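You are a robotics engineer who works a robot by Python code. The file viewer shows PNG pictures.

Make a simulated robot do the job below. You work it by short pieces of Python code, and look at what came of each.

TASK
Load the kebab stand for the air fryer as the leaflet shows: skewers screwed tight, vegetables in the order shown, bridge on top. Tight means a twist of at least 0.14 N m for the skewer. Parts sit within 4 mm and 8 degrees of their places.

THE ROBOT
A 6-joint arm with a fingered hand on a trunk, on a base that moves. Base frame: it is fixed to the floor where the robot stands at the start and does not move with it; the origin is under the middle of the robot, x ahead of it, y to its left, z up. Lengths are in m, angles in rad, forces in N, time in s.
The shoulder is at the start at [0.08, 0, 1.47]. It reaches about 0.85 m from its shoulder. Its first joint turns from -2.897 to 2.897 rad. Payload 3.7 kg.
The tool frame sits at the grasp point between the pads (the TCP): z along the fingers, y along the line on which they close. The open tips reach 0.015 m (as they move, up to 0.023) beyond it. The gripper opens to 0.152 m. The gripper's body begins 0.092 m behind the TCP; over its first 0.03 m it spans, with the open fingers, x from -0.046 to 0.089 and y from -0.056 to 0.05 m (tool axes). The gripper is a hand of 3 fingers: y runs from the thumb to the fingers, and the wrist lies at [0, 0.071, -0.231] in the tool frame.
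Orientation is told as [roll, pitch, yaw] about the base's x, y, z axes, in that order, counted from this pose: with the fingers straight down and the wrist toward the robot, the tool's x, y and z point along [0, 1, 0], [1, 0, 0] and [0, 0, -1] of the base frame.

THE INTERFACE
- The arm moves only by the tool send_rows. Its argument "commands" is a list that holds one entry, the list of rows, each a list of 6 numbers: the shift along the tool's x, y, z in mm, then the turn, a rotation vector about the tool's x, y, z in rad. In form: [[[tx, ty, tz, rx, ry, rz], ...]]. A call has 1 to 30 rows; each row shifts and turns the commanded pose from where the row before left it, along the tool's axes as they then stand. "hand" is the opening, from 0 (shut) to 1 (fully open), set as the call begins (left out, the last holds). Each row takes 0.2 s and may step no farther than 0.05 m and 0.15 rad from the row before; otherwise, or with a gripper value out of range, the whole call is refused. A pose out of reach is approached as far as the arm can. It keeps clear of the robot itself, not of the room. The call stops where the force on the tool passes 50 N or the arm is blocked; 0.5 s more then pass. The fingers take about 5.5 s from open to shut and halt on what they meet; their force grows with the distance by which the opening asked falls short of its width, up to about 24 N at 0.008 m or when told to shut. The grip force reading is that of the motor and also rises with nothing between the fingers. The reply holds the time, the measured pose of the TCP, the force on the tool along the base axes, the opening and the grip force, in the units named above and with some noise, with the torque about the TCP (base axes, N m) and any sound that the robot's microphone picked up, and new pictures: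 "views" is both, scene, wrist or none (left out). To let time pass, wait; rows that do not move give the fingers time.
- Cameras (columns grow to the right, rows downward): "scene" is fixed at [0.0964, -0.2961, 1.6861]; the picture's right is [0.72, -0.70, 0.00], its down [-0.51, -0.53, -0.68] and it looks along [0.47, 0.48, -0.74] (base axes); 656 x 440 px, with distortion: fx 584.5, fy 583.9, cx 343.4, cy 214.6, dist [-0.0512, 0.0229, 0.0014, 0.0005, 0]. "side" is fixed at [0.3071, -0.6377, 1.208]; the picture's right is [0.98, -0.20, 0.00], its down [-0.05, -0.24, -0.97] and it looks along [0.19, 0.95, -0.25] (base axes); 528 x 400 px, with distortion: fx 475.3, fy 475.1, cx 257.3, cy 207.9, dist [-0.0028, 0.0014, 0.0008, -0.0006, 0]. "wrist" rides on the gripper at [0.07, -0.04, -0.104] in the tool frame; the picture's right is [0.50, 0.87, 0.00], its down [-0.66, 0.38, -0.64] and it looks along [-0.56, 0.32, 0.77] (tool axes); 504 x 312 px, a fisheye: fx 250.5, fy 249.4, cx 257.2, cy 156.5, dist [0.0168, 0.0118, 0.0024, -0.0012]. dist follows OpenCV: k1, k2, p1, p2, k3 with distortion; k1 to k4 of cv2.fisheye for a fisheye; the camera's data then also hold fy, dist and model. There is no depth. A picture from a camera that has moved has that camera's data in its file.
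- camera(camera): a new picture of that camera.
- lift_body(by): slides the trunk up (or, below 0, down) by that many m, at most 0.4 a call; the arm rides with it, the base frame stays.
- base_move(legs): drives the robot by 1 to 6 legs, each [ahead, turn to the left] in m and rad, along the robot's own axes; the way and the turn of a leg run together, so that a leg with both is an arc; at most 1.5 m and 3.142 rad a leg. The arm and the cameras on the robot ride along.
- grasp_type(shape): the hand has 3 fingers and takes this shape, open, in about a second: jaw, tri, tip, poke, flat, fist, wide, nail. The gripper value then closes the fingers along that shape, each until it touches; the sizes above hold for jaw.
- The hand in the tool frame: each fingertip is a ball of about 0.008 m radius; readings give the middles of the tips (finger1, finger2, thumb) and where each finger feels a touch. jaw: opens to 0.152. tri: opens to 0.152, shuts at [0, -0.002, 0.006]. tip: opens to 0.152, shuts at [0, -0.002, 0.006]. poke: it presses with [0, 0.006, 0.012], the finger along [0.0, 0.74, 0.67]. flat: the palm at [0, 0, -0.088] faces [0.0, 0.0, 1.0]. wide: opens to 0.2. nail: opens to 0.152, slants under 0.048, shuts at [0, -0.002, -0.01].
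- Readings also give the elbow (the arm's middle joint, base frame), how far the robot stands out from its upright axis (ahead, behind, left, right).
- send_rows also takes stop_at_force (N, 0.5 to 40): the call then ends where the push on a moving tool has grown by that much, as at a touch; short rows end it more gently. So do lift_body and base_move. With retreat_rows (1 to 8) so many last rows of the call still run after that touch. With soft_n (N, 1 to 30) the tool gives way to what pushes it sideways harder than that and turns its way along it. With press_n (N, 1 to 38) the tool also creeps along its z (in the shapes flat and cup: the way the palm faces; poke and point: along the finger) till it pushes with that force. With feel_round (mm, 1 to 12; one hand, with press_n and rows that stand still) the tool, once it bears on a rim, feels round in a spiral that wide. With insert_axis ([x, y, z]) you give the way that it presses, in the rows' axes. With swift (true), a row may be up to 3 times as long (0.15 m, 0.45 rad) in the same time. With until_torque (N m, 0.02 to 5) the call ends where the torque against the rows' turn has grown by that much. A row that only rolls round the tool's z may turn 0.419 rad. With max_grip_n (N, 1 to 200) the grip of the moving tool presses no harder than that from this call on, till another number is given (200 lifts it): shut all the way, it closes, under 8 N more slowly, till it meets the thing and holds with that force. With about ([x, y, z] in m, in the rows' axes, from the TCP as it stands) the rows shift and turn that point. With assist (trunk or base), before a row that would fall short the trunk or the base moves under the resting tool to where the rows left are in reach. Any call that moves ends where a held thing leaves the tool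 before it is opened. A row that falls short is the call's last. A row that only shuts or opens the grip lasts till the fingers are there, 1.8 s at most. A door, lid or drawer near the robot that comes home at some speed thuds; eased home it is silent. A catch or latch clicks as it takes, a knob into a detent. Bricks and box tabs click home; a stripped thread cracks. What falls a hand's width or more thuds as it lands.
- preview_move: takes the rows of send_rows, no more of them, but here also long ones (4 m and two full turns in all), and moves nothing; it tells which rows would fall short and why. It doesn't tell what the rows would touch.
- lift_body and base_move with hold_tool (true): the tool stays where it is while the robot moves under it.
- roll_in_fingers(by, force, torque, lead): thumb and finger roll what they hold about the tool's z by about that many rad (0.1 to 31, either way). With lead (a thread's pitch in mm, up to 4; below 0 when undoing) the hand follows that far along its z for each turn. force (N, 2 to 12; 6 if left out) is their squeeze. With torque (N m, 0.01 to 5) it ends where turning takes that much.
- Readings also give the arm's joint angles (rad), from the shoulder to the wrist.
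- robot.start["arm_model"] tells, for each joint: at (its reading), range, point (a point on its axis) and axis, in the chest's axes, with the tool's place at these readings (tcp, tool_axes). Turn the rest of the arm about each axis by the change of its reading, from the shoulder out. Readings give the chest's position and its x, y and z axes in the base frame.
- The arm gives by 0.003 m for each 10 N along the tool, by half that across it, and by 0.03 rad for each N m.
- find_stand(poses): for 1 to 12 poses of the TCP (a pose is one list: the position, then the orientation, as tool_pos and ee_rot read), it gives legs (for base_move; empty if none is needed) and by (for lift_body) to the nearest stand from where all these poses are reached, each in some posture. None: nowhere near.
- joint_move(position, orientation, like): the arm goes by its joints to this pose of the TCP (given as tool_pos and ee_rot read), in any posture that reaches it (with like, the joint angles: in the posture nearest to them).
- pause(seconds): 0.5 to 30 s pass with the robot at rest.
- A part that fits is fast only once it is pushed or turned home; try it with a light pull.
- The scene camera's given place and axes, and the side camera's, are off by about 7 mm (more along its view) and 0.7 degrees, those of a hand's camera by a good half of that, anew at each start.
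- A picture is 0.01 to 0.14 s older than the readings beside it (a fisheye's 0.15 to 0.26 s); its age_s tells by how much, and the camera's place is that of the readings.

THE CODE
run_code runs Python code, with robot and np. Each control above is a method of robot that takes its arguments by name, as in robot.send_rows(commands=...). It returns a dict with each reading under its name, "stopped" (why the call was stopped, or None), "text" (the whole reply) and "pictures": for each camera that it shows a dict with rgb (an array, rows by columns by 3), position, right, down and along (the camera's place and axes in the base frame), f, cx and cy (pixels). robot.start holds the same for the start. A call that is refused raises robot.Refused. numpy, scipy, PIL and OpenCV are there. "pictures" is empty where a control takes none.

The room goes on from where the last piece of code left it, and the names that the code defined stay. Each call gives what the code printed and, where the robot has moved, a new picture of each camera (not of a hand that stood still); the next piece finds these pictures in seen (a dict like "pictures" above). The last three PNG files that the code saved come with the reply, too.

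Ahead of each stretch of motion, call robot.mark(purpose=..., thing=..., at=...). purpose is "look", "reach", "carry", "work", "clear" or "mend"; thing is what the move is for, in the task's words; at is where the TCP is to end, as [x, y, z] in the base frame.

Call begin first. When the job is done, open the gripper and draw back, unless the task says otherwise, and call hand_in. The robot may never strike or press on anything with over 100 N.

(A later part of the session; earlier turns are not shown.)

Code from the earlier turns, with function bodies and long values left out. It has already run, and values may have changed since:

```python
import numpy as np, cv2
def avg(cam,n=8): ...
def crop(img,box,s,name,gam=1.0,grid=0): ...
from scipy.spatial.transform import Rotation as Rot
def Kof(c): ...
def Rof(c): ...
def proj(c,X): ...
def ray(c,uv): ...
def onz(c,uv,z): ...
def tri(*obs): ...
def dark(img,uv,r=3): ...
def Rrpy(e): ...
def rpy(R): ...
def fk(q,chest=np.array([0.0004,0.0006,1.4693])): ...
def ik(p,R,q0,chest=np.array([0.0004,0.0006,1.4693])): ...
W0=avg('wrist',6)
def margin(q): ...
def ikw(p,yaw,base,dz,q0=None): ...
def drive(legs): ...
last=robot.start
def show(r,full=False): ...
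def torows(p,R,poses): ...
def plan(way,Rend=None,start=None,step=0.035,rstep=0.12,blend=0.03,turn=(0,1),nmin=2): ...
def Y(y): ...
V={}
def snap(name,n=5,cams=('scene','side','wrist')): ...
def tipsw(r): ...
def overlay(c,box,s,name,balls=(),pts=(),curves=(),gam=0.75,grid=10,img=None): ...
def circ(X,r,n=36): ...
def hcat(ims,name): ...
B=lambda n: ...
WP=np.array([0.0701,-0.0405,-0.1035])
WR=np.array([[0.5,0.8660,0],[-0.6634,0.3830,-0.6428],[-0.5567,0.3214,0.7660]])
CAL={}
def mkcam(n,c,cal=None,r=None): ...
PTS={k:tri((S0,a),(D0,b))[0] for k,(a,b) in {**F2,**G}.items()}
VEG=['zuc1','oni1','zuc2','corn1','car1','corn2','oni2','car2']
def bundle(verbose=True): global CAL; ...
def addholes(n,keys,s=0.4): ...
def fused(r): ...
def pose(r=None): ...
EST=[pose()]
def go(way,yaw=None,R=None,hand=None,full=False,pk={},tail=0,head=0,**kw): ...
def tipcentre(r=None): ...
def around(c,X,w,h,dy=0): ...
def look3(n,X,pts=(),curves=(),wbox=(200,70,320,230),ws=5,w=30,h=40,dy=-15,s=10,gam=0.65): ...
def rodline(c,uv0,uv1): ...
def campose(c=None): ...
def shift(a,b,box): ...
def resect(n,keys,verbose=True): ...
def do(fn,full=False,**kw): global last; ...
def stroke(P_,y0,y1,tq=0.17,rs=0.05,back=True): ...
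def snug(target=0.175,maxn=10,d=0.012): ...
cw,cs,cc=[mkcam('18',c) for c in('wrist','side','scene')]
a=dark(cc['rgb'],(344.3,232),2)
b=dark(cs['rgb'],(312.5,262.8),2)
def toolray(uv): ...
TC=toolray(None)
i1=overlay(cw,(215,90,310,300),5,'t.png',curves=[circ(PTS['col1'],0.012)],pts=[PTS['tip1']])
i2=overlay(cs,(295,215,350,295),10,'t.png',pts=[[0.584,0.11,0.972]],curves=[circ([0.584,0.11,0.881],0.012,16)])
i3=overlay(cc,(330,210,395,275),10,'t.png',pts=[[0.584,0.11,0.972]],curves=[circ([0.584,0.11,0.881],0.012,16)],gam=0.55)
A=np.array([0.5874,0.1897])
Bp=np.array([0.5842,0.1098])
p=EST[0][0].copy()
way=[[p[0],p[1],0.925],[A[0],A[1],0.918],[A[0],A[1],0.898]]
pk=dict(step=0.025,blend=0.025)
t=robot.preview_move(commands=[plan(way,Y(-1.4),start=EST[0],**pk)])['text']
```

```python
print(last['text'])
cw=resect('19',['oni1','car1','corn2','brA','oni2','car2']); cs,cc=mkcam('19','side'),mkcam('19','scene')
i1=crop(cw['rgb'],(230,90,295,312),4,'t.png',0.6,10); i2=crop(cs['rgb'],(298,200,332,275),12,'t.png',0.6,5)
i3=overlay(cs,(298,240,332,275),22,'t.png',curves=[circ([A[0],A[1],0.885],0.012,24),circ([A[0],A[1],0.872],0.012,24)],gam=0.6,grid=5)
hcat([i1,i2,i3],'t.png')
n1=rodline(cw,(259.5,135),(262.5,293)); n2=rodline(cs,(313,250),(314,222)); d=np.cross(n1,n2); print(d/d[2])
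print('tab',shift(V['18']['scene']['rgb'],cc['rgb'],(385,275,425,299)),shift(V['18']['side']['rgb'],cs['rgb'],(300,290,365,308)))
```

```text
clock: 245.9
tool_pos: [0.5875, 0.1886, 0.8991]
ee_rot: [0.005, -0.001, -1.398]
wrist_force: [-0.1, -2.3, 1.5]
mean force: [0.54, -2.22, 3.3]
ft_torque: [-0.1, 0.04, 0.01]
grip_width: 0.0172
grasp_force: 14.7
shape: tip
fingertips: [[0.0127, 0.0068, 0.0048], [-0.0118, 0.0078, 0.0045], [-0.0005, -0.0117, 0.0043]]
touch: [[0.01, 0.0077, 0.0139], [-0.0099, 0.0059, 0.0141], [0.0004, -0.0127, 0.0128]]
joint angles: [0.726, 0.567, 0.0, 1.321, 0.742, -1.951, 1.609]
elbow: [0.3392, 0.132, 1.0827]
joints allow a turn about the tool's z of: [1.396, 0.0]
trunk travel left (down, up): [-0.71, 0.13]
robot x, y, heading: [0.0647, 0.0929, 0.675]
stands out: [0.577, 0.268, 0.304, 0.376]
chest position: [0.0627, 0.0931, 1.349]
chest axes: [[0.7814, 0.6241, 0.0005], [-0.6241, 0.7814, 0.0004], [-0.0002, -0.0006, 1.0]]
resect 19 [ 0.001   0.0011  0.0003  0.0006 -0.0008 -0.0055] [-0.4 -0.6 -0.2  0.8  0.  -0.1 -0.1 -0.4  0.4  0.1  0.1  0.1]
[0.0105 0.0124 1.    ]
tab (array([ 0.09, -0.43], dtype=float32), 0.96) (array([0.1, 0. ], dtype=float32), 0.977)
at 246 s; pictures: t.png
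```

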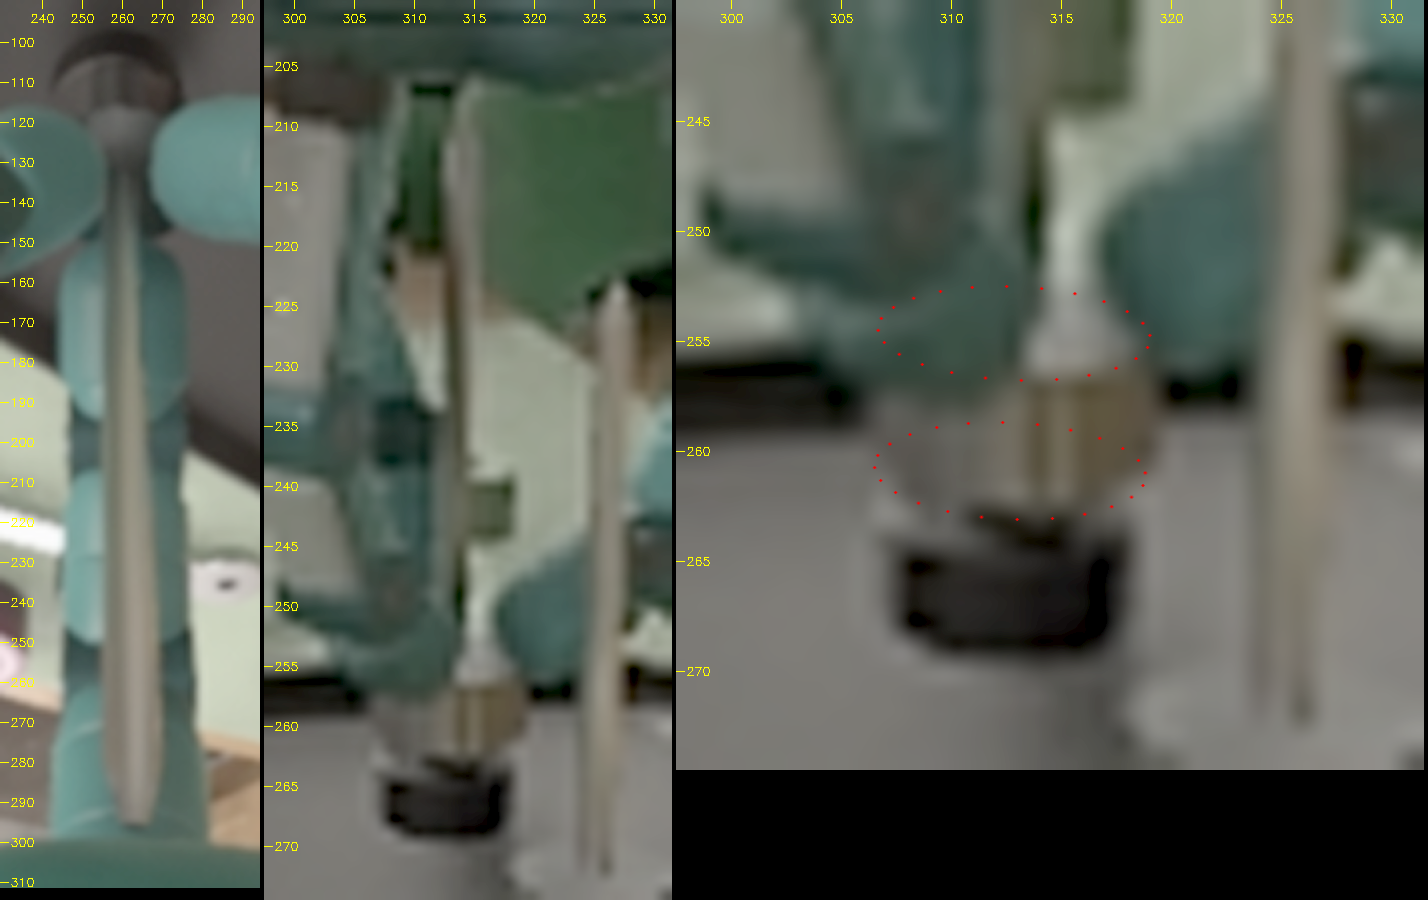

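```python
robot.mark(purpose='work',thing='second skewer',at=[A[0],A[1],0.882])
R=EST[0][1]; s=R.T@np.array([0,-0.3,0.0])
rows=[[float(s[0]),float(s[1]),0,0,0,0.03]]+[[0,0,0.01,0,0,0.06]]*22+[[0.]*6]
do('send_rows',commands=[rows],until_torque=0.12,about=[0.0,0.0005,0],full=True)
v=snap('20')
look3('20',[A[0],A[1],0.868],pts=[[A[0],A[1],0.868]],dy=-25,h=38,w=22,s=12,wbox=(215,90,310,312),ws=4)
```

```text
off mm [-1.3  0.1  0.8] [-0.    -0.003 -0.001]
clock: 250.9
tool_pos: [0.5866, 0.1886, 0.8986]
ee_rot: [0.001, 0.004, -2.751]
wrist_force: [-1.9, -0.6, 2.5]
ft_torque: [0.01, 0.06, 0.03]
grip_width: 0.0172
grasp_force: 14.8
shape: tip
fingertips: [[0.0127, 0.0068, 0.0048], [-0.0118, 0.0078, 0.0045], [0.0001, -0.0135, 0.0036]]
touch: [[0.0104, 0.0073, 0.0141], [-0.0108, 0.0062, 0.0149], [0.0003, -0.0129, 0.0134]]
joint angles: [0.628, 0.337, 0.0, 1.712, 0.223, -1.381, 2.829]
elbow: [0.2705, 0.1489, 1.0374]
joints allow a turn about the tool's z of: [0.175, -1.396]
trunk travel left (down, up): [-0.71, 0.13]
robot x, y, heading: [0.0647, 0.0929, 0.675]
stands out: [0.53, 0.268, 0.304, 0.358]
chest position: [0.0632, 0.0941, 1.3503]
chest axes: [[0.7812, 0.6243, 0.0004], [-0.6243, 0.7812, -0.0002], [-0.0005, -0.0001, 1.0]]
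at 251 s; pictures: scene, wrist, side, t.png
```

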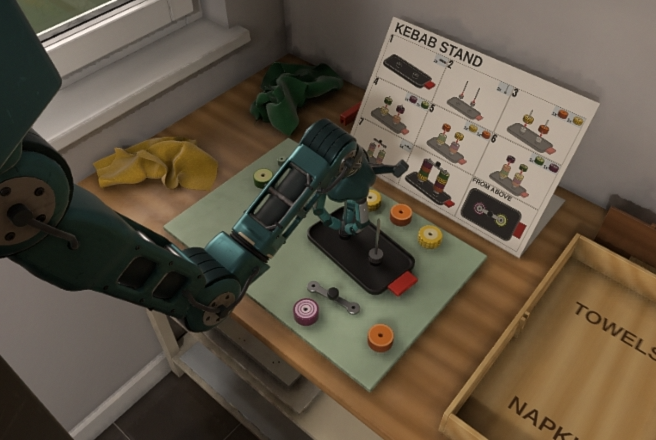

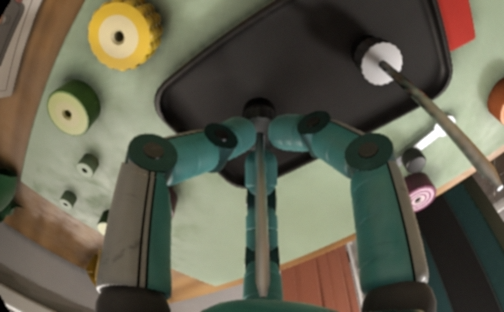

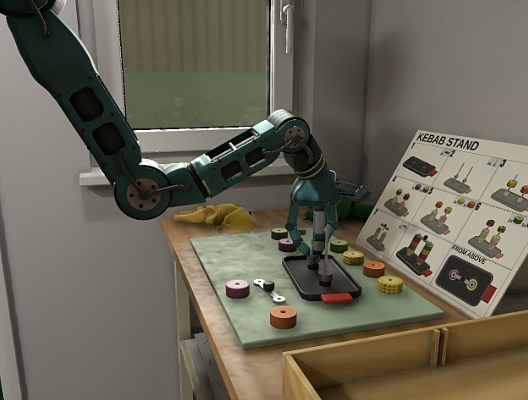

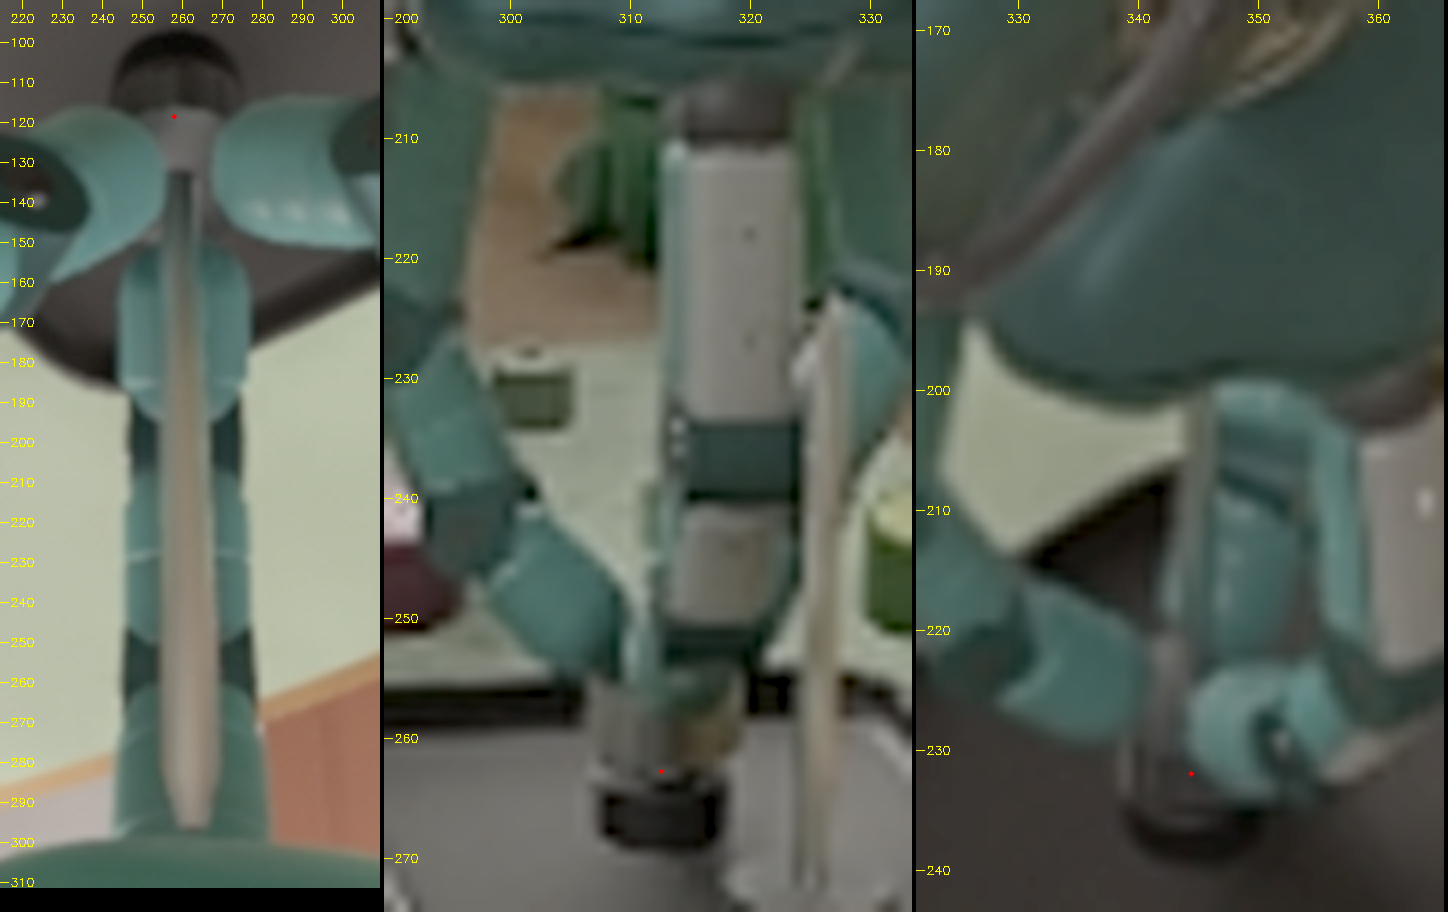

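```python
turned=1.35; C=np.array([0.5869,0.1893])
do('send_rows',commands=[[[0.]*6]],hand=0.235)
go([[C[0],C[1],0.8860]],yaw=-1.32,pk=dict(rstep=0.145),tail=1)
v=snap('21',3)
look3('21',[A[0],A[1],0.868],pts=[[A[0],A[1],0.868]],dy=-25,h=38,w=22,s=12,wbox=(215,90,310,312),ws=4)
```

```text
off mm [ 0.9  1.9 -0.3] [ 0.002 -0.007 -0.003]
t 251.8 stop None pos [0.5894, 0.1906, 0.8975] rot [0.002, 0.01, -2.753] F [-0.1, 0.4, 0.1] T [-0.02, -0.03, 0.03] w 0.0349 g 0.1
   off mm [-1.   0.2 -0.9] [ 0.006 -0.001 -0.003]
t 254.5 stop None pos [0.5856, 0.1896, 0.8851] rot [0.002, 0.006, -1.324] F [-0.1, 0.0, -0.2] T [0.0, -0.02, 0.01] w 0.0349 g 0.1
at 255 s; pictures: scene, wrist, side, t.png
```

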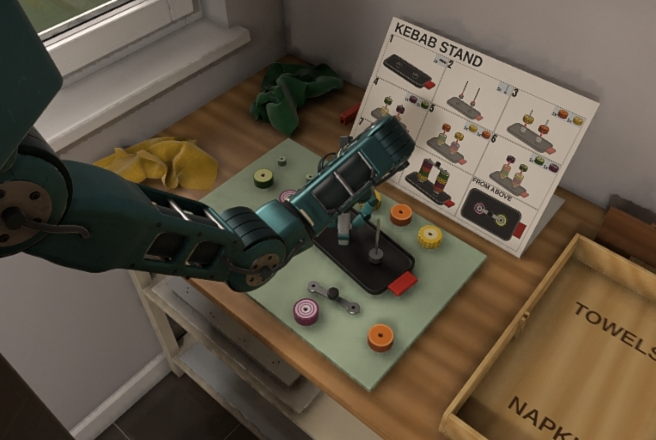

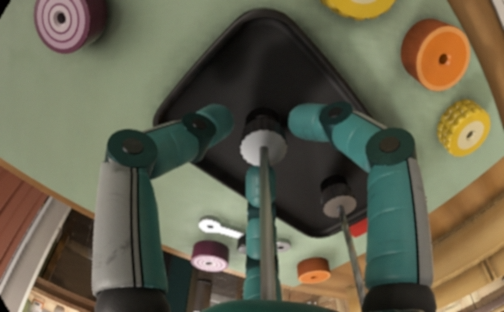

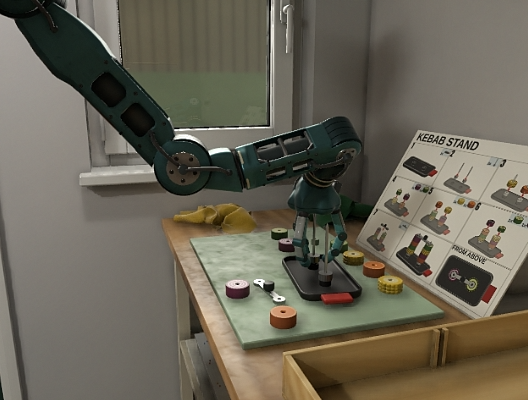

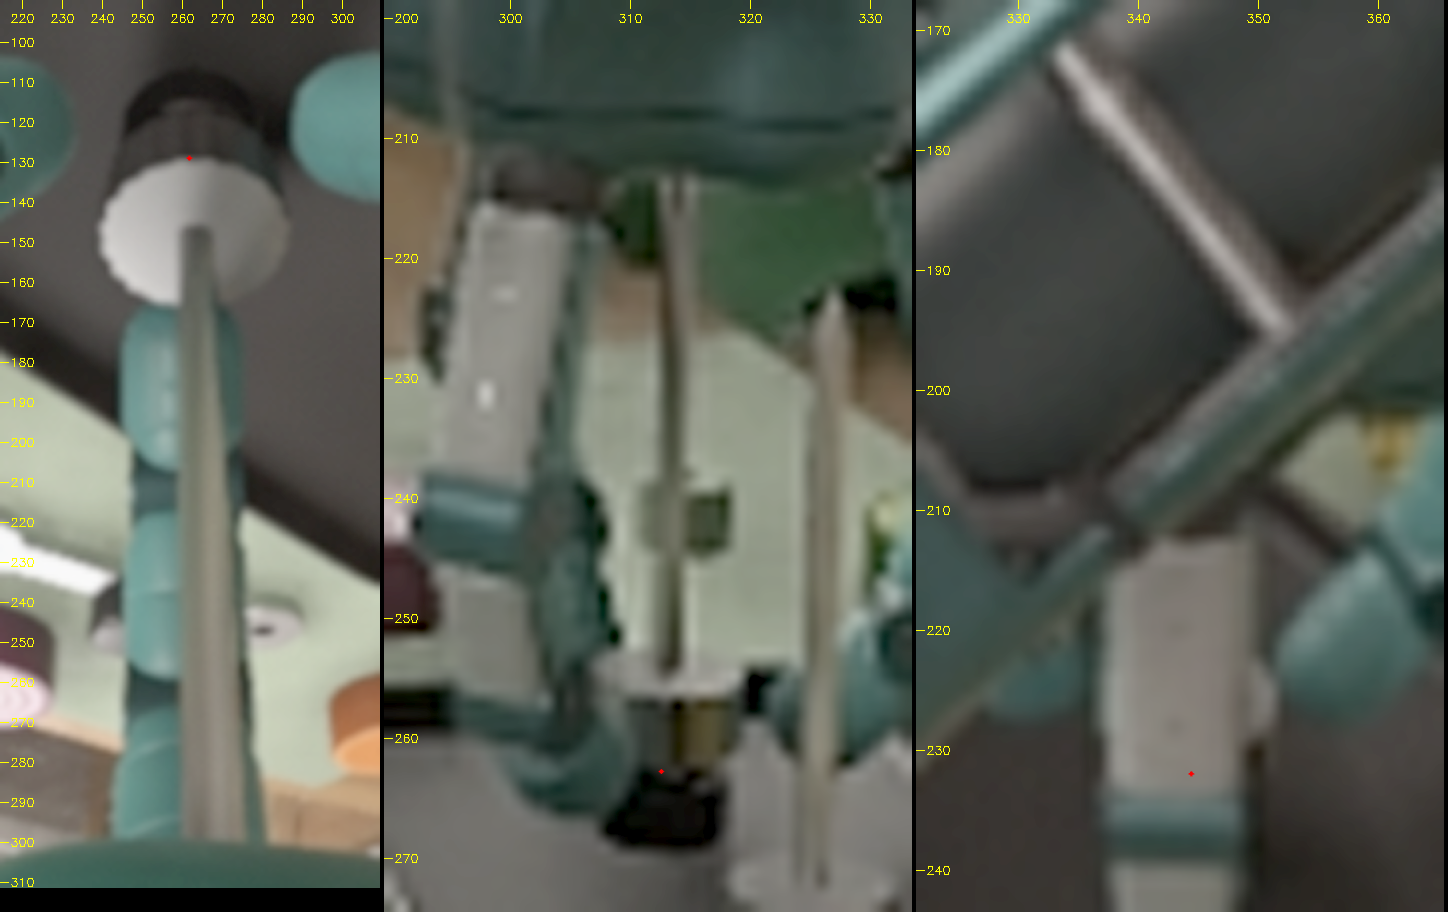

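```python
AB=[0.0005,0.0005,0]
def ease(total,mx):
    for n in range(2,31):
        v=np.minimum(np.minimum(np.arange(n)+1,n-np.arange(n))/2.5,1); v=v/v.sum()*total
        if np.abs(v).max()<=mx: break
    return [float(x) for x in v]
def fwd(a,mx,tq,grip):
    do('send_rows',commands=[[[0.]*6]*2],hand=0.0,max_grip_n=grip); print('   centre',tipcentre()[0])
    return do('send_rows',commands=[[[0,0,x/(2*np.pi),0,0,x] for x in ease(a,mx)]],until_torque=tq,about=AB)
def back(a):
    return do('send_rows',commands=[[[0.]*6]*2+[[0,0,0,0,0,-x] for x in ease(a,0.2)]],hand=0.215,about=AB)
def trayshift(ref='21'):
    s=robot.camera(camera='scene')['pictures']['scene']['rgb']; return shift(V[ref]['scene']['rgb'],s,(385,275,425,299))[0]
for i in range(6):
    r=fwd(1.5,0.085,0.12,14); turned+=1.5; ts=trayshift(); print('== turned',turned,'tray',ts)
    if r['stopped'] or np.abs(ts).max()>1.2: break
    r=back(1.5)
    if r['stopped']: break
v=snap('22',3)
look3('22',[A[0],A[1],0.868],pts=[[A[0],A[1],0.868]],dy=-25,h=38,w=22,s=12,wbox=(215,90,310,312),ws=4)
```

```text
off mm [-0.3  0.2 -0.8] [ 0.003 -0.001 -0.005]
t 255.9 stop None pos [0.586, 0.1897, 0.8849] rot [0.003, 0.004, -1.327] F [0.2, 0.2, -0.1] T [0.01, -0.01, -0.05] w 0.02 g 9.2
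   centre [0.0008 0.0015]
   off mm [0.7 0.8 0. ] [ 0.003 -0.001  0.001]
t 260.4 stop None pos [0.5879, 0.1907, 0.8851] rot [-0.005, 0.004, -2.821] F [-0.1, 3.0, 0.0] T [-0.04, 0.01, 0.03] w 0.0201 g 14.7
== turned 2.85 tray [-0.05  0.05]
   off mm [-0.4  0.2 -0.2] [-0.    -0.     0.003]
t 264.0 stop None pos [0.5863, 0.1893, 0.885] rot [0.002, 0.002, -1.32] F [0.0, 0.2, 0.2] T [0.01, 0.02, 0.02] w 0.0314 g 0.1
   off mm [-0.4  0.1 -0.7] [-0.     0.001  0.   ]
t 265.2 stop None pos [0.5863, 0.1893, 0.8846] rot [0.001, 0.002, -1.322] F [0.7, 0.0, 0.1] T [0.02, 0.0, -0.01] w 0.0186 g 10.0
   centre [0.0013 0.0013]
   off mm [-0.2  0.2 -0.4] [0.003 0.001 0.005]
t 270.4 stop None pos [0.5869, 0.1896, 0.8853] rot [-0.004, 0.002, -2.817] F [1.3, 0.9, -1.6] T [0.0, 0.0, 0.01] w 0.0193 g 11.5
== turned 4.35 tray [-0.03  0.09]
   off mm [ 0.2 -0.6  1.5] [0.004 0.004 0.003]
t 274.5 stop None pos [0.5864, 0.1887, 0.8867] rot [-0.001, 0.008, -1.319] F [-1.1, 0.8, -0.6] T [0.01, 0.0, -0.02] w 0.0316 g 0.0
   off mm [ 0.4  0.2 -1.2] [0.001 0.002 0.002]
t 275.7 stop None pos [0.587, 0.1896, 0.8842] rot [0.0, 0.005, -1.32] F [-1.1, -0.2, 0.6] T [-0.04, 0.03, -0.02] w 0.0211 g 9.9
   centre [ 0.0018 -0.    ]
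   off mm [-0.3 -0.  -0.2] [ 0.001 -0.001 -0.001]
t 280.4 stop None pos [0.5864, 0.1894, 0.8843] rot [-0.006, 0.001, -2.82] F [-1.0, -0.9, 0.7] T [0.02, -0.05, 0.0] w 0.0202 g 9.8
== turned 5.85 tray [-0.02  0.06]
   off mm [-0.  -0.5  0.8] [-0.003 -0.004 -0.002]
t 284.5 stop None pos [0.5856, 0.1886, 0.8852] rot [0.002, 0.001, -1.323] F [0.4, -0.9, 0.1] T [0.04, 0.02, 0.01] w 0.0322 g 0.1
   off mm [ 1.  -0.1 -0.3] [-0.003 -0.001 -0.003]
t 285.9 stop None pos [0.5876, 0.1889, 0.8845] rot [0.001, 0.0, -1.324] F [-0.3, 0.5, 0.0] T [0.06, 0.0, 0.02] w 0.0212 g 9.8
   centre [0.0007 0.0004]
   off mm [ 0.   0.3 -0.1] [0.    0.003 0.001]
t 290.4 stop None pos [0.5878, 0.1895, 0.8848] rot [-0.004, -0.001, -2.821] F [0.9, -0.4, -0.6] T [0.04, -0.06, -0.02] w 0.021 g 14.5
== turned 7.35 tray [-0.03  0.08]
   off mm [-0.8  0.6 -0.9] [-0.004 -0.     0.004]
t 294.0 stop None pos [0.5855, 0.1899, 0.8834] rot [0.001, -0.001, -1.318] F [-0.5, -0.5, -0.2] T [0.02, 0.03, 0.03] w 0.0318 g 0.1
   off mm [-0.5  0.8 -0.7] [-0.002  0.002 -0.001]
t 295.5 stop None pos [0.5854, 0.1901, 0.8832] rot [-0.002, -0.001, -1.323] F [-0.5, 0.4, -0.4] T [-0.01, 0.02, 0.02] w 0.0204 g 11.9
   centre [0.0021 0.001 ]
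   off mm [ 0.6 -0.3  0.5] [ 0.002  0.003 -0.001]
t 300.8 stop None pos [0.5877, 0.1899, 0.8839] rot [-0.002, -0.003, -2.822] F [-0.8, 0.3, -2.3] T [-0.03, 0.02, 0.01] w 0.0197 g 13.9
== turned 8.85 tray [-0.01  0.11]
   off mm [ 1.1 -1.   1.3] [ 0.002 -0.005 -0.001]
t 304.3 stop None pos [0.5879, 0.189, 0.8846] rot [0.006, 0.002, -1.322] F [0.2, 0.1, 0.0] T [0.01, -0.05, -0.01] w 0.0334 g 0.0
   off mm [ 0.5 -0.1  0.3] [ 0.002 -0.002 -0.005]
t 305.7 stop None pos [0.5877, 0.1891, 0.8842] rot [0.003, 0.002, -1.327] F [-0.9, 1.5, 0.0] T [0.02, 0.0, 0.06] w 0.0211 g 14.0
   centre [0.0002 0.0004]
   off mm [0.4 0.8 0.1] [0.001 0.002 0.002]
t 310.1 stop None pos [0.5885, 0.1908, 0.8836] rot [-0.002, 0.001, -2.821] F [0.8, 1.6, 0.3] T [0.06, 0.0, 0.03] w 0.0212 g 13.8
== turned 10.35 tray [-0.06  0.1 ]
   off mm [-0.7 -0.3  1.4] [0.002 0.003 0.004]
t 313.8 stop None pos [0.5866, 0.189, 0.8855] rot [0.0, 0.004, -1.32] F [0.4, -0.3, -0.6] T [0.01, 0.05, -0.03] w 0.0332 g 0.0
at 314 s; pictures: scene, wrist, side, t.png
```

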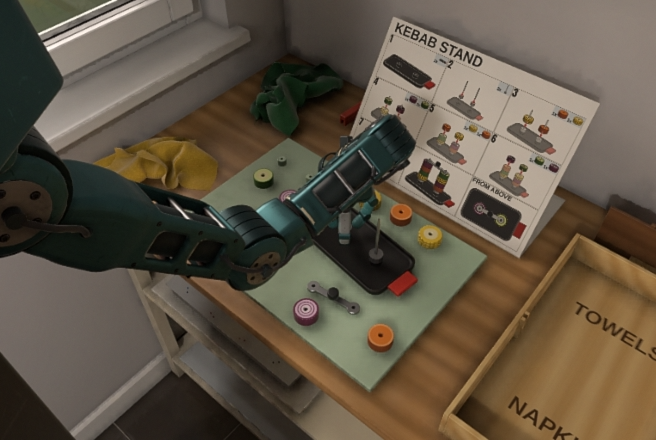

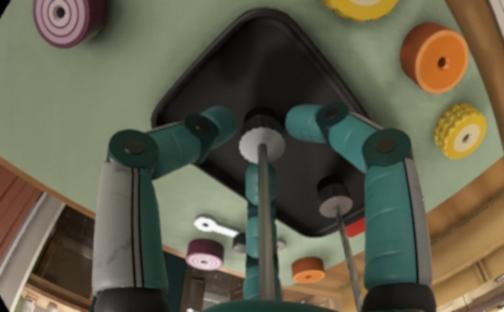

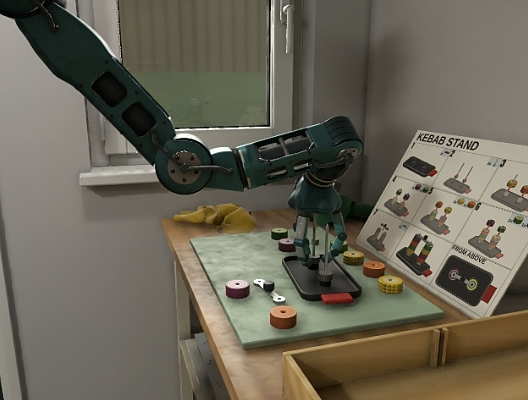

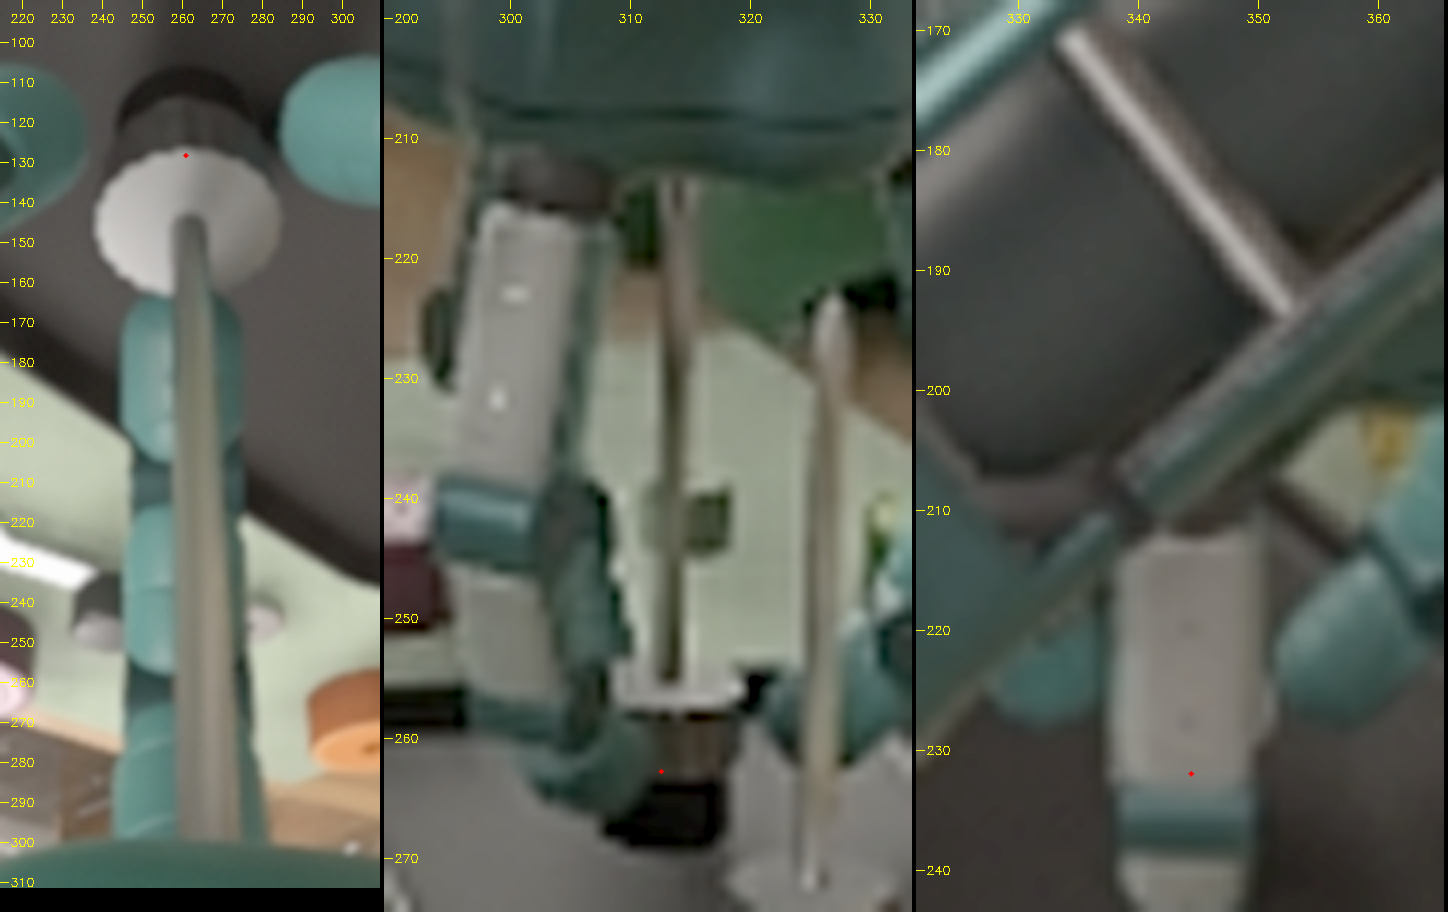

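```python
import io,contextlib
for i in range(12):
    fin=turned>23
    with contextlib.redirect_stdout(io.StringIO()):
        r=fwd(1.5,0.056,0.17,200) if fin else fwd(1.5,0.085,0.12,14)
    turned+=1.5; ts=trayshift(); print('== turned',round(turned,2),'tray',ts); show(r)
    if r['stopped'] or np.abs(ts).max()>1.2 or r['ft_torque'][2]>0.1: break
    with contextlib.redirect_stdout(io.StringIO()): r=back(1.5)
    if r['stopped']: show(r); break
print(last['text'])
v=snap('23',3)
look3('23',[A[0],A[1],0.868],pts=[[A[0],A[1],0.868]],dy=-25,h=38,w=22,s=12,wbox=(215,90,310,312),ws=4)
```

```text
== turned 11.85 tray [-0.02  0.07]
t 319.5 stop None pos [0.588, 0.1893, 0.8845] rot [-0.002, 0.006, -2.821] F [-0.2, -0.7, 0.0] T [-0.03, -0.03, 0.0] w 0.0194 g 14.3
== turned 13.35 tray [-0.05  0.12]
t 329.3 stop None pos [0.5869, 0.1898, 0.884] rot [-0.004, -0.002, -2.819] F [1.0, 0.1, 1.0] T [-0.01, 0.04, 0.03] w 0.0216 g 9.6
== turned 14.85 tray [-0.05  0.09]
t 338.6 stop None pos [0.5874, 0.1897, 0.8845] rot [0.0, -0.002, -2.817] F [1.0, 0.3, -0.6] T [0.0, -0.02, 0.02] w 0.0222 g 10.3
== turned 16.35 tray [-0.04  0.1 ]
t 348.0 stop None pos [0.5877, 0.1903, 0.8827] rot [-0.002, -0.001, -2.827] F [2.0, -2.1, 0.2] T [-0.03, 0.02, 0.03] w 0.0207 g 13.6
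== turned 17.85 tray [-0.06  0.07]
t 358.2 stop None pos [0.5869, 0.1904, 0.8857] rot [0.001, -0.002, -2.817] F [-1.0, 0.1, 0.9] T [-0.02, 0.02, 0.01] w 0.0227 g 9.6
== turned 19.35 tray [-0.01  0.  ]
t 368.3 stop None pos [0.5865, 0.1887, 0.8855] rot [-0.005, -0.001, -2.822] F [-3.0, -1.1, -0.4] T [-0.01, 0.01, 0.02] w 0.0218 g 14.6
== turned 20.85 tray [-0.06  0.06]
t 377.7 stop None pos [0.5875, 0.1893, 0.884] rot [0.0, -0.002, -2.825] F [-0.9, -1.4, 0.2] T [-0.02, 0.04, 0.0] w 0.0215 g 13.9
== turned 22.35 tray [-0.09 -0.01]
t 387.8 stop None pos [0.5861, 0.1896, 0.885] rot [-0.003, 0.002, -2.823] F [0.3, 1.6, -0.9] T [-0.01, -0.01, 0.01] w 0.0231 g 14.2
== turned 23.85 tray [-0.07 -0.01]
t 396.9 stop None pos [0.5873, 0.1904, 0.8846] rot [-0.004, -0.001, -2.823] F [0.6, -0.5, -0.4] T [-0.02, 0.01, 0.0] w 0.0189 g 10.0
== turned 25.35 tray [-0.05 -0.01]
t 408.9 stop stopped in row 26: the torque grew by the amount asked; the commanded pose is now the measured one pos [0.5874, 0.1906, 0.8839] rot [-0.001, 0.002, -2.661] F [1.3, 1.6, 0.2] T [-0.02, -0.05, 0.05] w 0.0193 g 23.9
clock: 408.9
tool_pos: [0.5874, 0.1906, 0.8839]
ee_rot: [-0.001, 0.002, -2.661]
wrist_force: [1.3, 1.6, 0.2]
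ft_torque: [-0.02, -0.05, 0.05]
grip_width: 0.0193
grasp_force: 23.9
shape: tip
fingertips: [[0.0155, 0.0091, 0.0057], [-0.0152, 0.0089, 0.0047], [-0.0003, -0.0172, 0.0071]]
touch: [[0.0124, 0.006, 0.0061], [-0.0095, 0.0077, 0.0049], [-0.0001, -0.0124, 0.006]]
joint angles: [0.642, 0.335, 0.0, 1.66, 0.293, -1.356, 2.724]
elbow: [0.2725, 0.15, 1.0386]
joints allow a turn about the tool's z of: [0.175, -1.396]
trunk travel left (down, up): [-0.71, 0.13]
robot x, y, heading: [0.0647, 0.093, 0.675]
stands out: [0.533, 0.268, 0.304, 0.355]
chest position: [0.065, 0.0942, 1.3503]
chest axes: [[0.7812, 0.6243, -0.0005], [-0.6243, 0.7812, 0.0], [0.0004, 0.0003, 1.0]]
stopped in row 26: the torque grew by the amount asked; the commanded pose is now the measured one
at 409 s; pictures: scene, wrist, side, t.png
```

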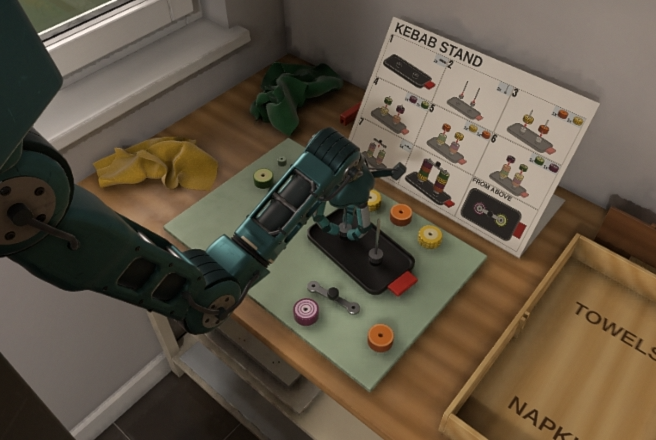

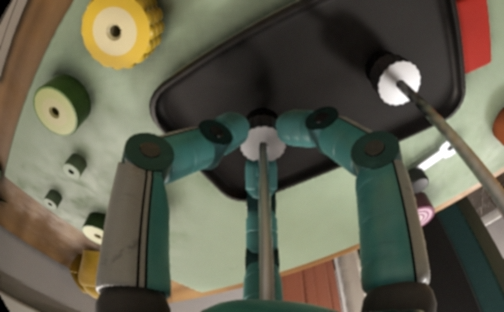

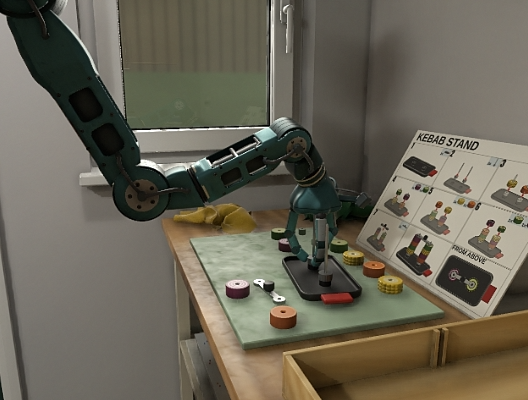

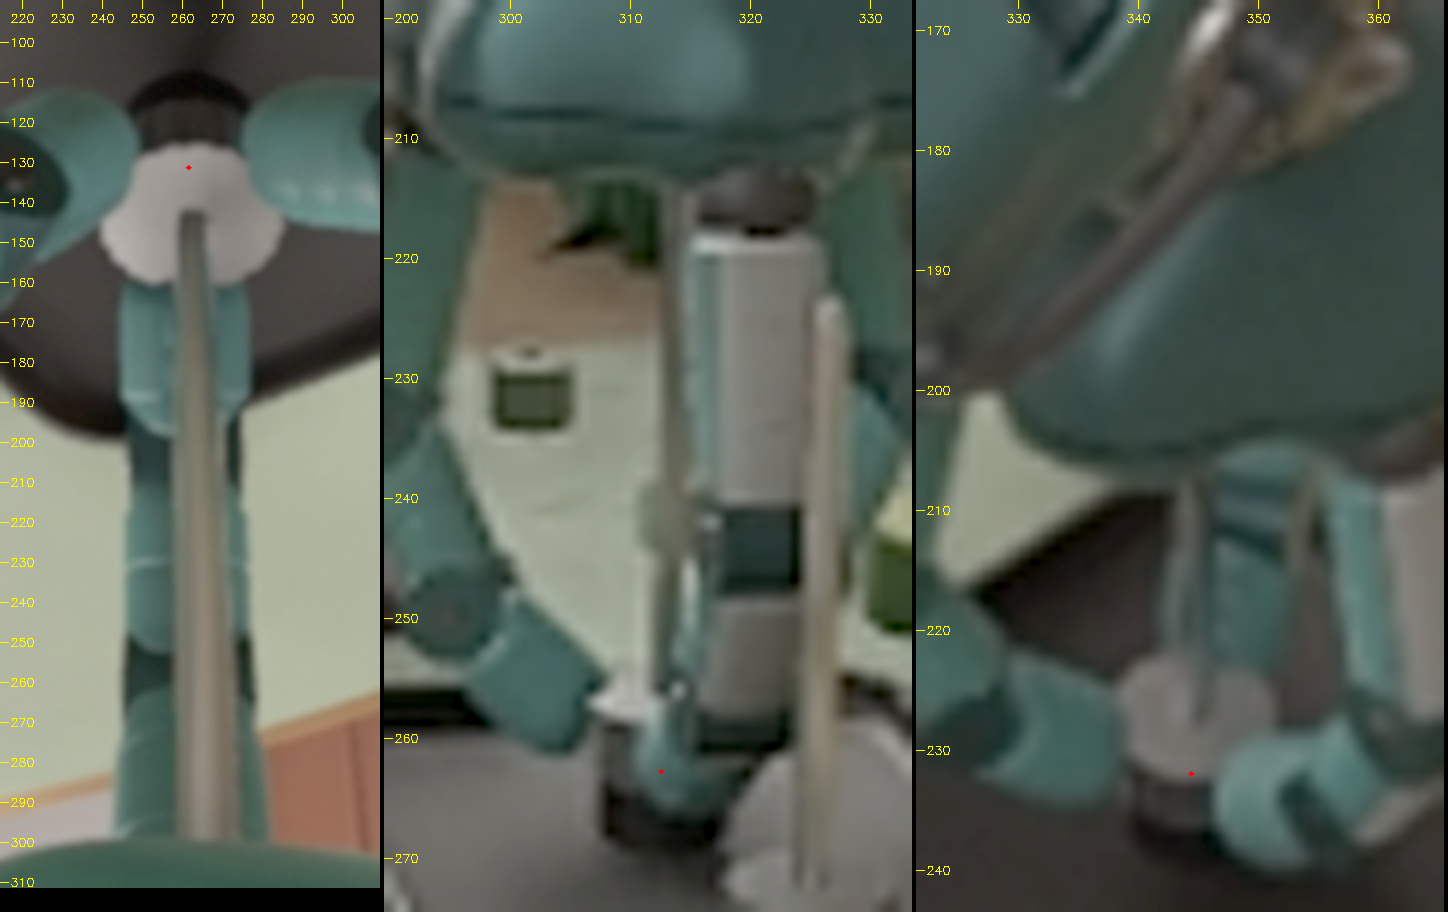

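```python
r=do('send_rows',commands=[[[0,0,0,0,0,0.006]]*3+[[0.]*6]])
print(snug(target=0.18,d=0.01,maxn=6)); print(trayshift())
cs,cc=mkcam('18','side'),mkcam('18','scene')
def trayline(hw=0.052,hl=0.092,rc=0.018,z=0.868,n=10):
    c=(A+Bp)/2; ey=(A-Bp)/np.linalg.norm(A-Bp); ex=np.array([ey[1],-ey[0]]); out=[]
    for i,(sx,sy) in enumerate([(1,1),(-1,1),(-1,-1),(1,-1)]):
        for t in np.linspace(0,np.pi/2,n)+i*np.pi/2: out.append(c+ex*(sx*(hw-rc)+rc*np.cos(t))+ey*(sy*(hl-rc)+rc*np.sin(t)))
    out=np.array(out+[out[0]]); cum=np.r_[0,np.cumsum(np.linalg.norm(np.diff(out,axis=0),axis=1))]; s=np.arange(0,cum[-1],0.003)
    return np.c_[np.interp(s,cum,out[:,0]),np.interp(s,cum,out[:,1]),0*s+z]
cv_=[trayline()]+[circ(PTS[k],0.019) for k in VEG]+[circ(PTS[k]-[0,0,0.02],0.019) for k in VEG]
overlay(cs,(215,220,415,335),7,'a.png',curves=cv_); overlay(cc,(245,160,450,360),6,'b.png',curves=cv_);
overlay(mkcam('3','wrist'),(250,0,504,170),5,'c.png',curves=[circ(PTS[k],0.019) for k in VEG]);
```

```text
off mm [ 0.1  0.4 -0.4] [0.001 0.001 0.002]
t 410.2 stop None pos [0.5875, 0.1907, 0.884] rot [-0.002, -0.001, -2.674] F [-0.9, 0.1, 0.1] T [0.0, -0.06, 0.14] w 0.0192 g 24.1
   off mm [-0.1  0.5 -0.1] [-0.001 -0.001  0.003]
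t 412.0 stop None pos [0.5874, 0.1907, 0.8842] rot [0.001, 0.0, -2.681] F [1.1, -0.9, -0.6] T [0.03, -0.05, 0.17] w 0.0193 g 23.8
t 412.5 stop None pos [0.5874, 0.1908, 0.8842] rot [0.001, 0.0, -2.681] F [1.6, -1.0, 0.1] T [-0.02, 0.01, 0.15] w 0.0194 g 24.0
t 413.1 stop None pos [0.5874, 0.1908, 0.8842] rot [0.001, 0.0, -2.681] F [0.6, -2.2, -0.2] T [-0.03, -0.07, 0.2] w 0.0194 g 23.9
held [0.17, 0.15, 0.2] 0.17333333333333334
   off mm [ 0.2  0.4 -0.2] [ 0.    -0.001 -0.001]
t 414.9 stop None pos [0.5876, 0.1907, 0.8842] rot [0.001, 0.0, -2.695] F [-0.4, -1.4, 0.3] T [0.05, -0.01, 0.19] w 0.0193 g 24.0
t 415.4 stop None pos [0.5877, 0.1907, 0.8842] rot [0.001, 0.0, -2.695] F [-0.3, -0.9, -0.7] T [0.01, -0.01, 0.16] w 0.0194 g 23.8
t 415.9 stop None pos [0.5877, 0.1907, 0.8842] rot [0.001, 0.0, -2.695] F [-0.4, -0.2, 0.7] T [0.0, -0.05, 0.17] w 0.019 g 24.5
held [0.19, 0.16, 0.17] 0.17333333333333334
   off mm [ 0.2 -0.1 -0.1] [-0.001 -0.001  0.002]
t 417.0 stop None pos [0.5877, 0.1907, 0.8842] rot [0.0, 0.001, -2.702] F [0.3, 0.5, -0.9] T [0.02, -0.03, 0.18] w 0.0193 g 23.5
t 417.5 stop None pos [0.5877, 0.1907, 0.8842] rot [0.0, 0.001, -2.702] F [-0.2, -0.7, -0.4] T [-0.03, -0.02, 0.19] w 0.0193 g 24.0
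t 418.0 stop None pos [0.5878, 0.1907, 0.8842] rot [0.0, 0.001, -2.702] F [-0.5, -0.1, -0.2] T [0.0, -0.05, 0.2] w 0.0193 g 24.5
held [0.18, 0.19, 0.2] 0.19000000000000003
[0.17, 0.19, 0.18]
[-0.17 -0.  ]
at 418 s; pictures: scene, wrist, side, a.png, b.png, c.png
```

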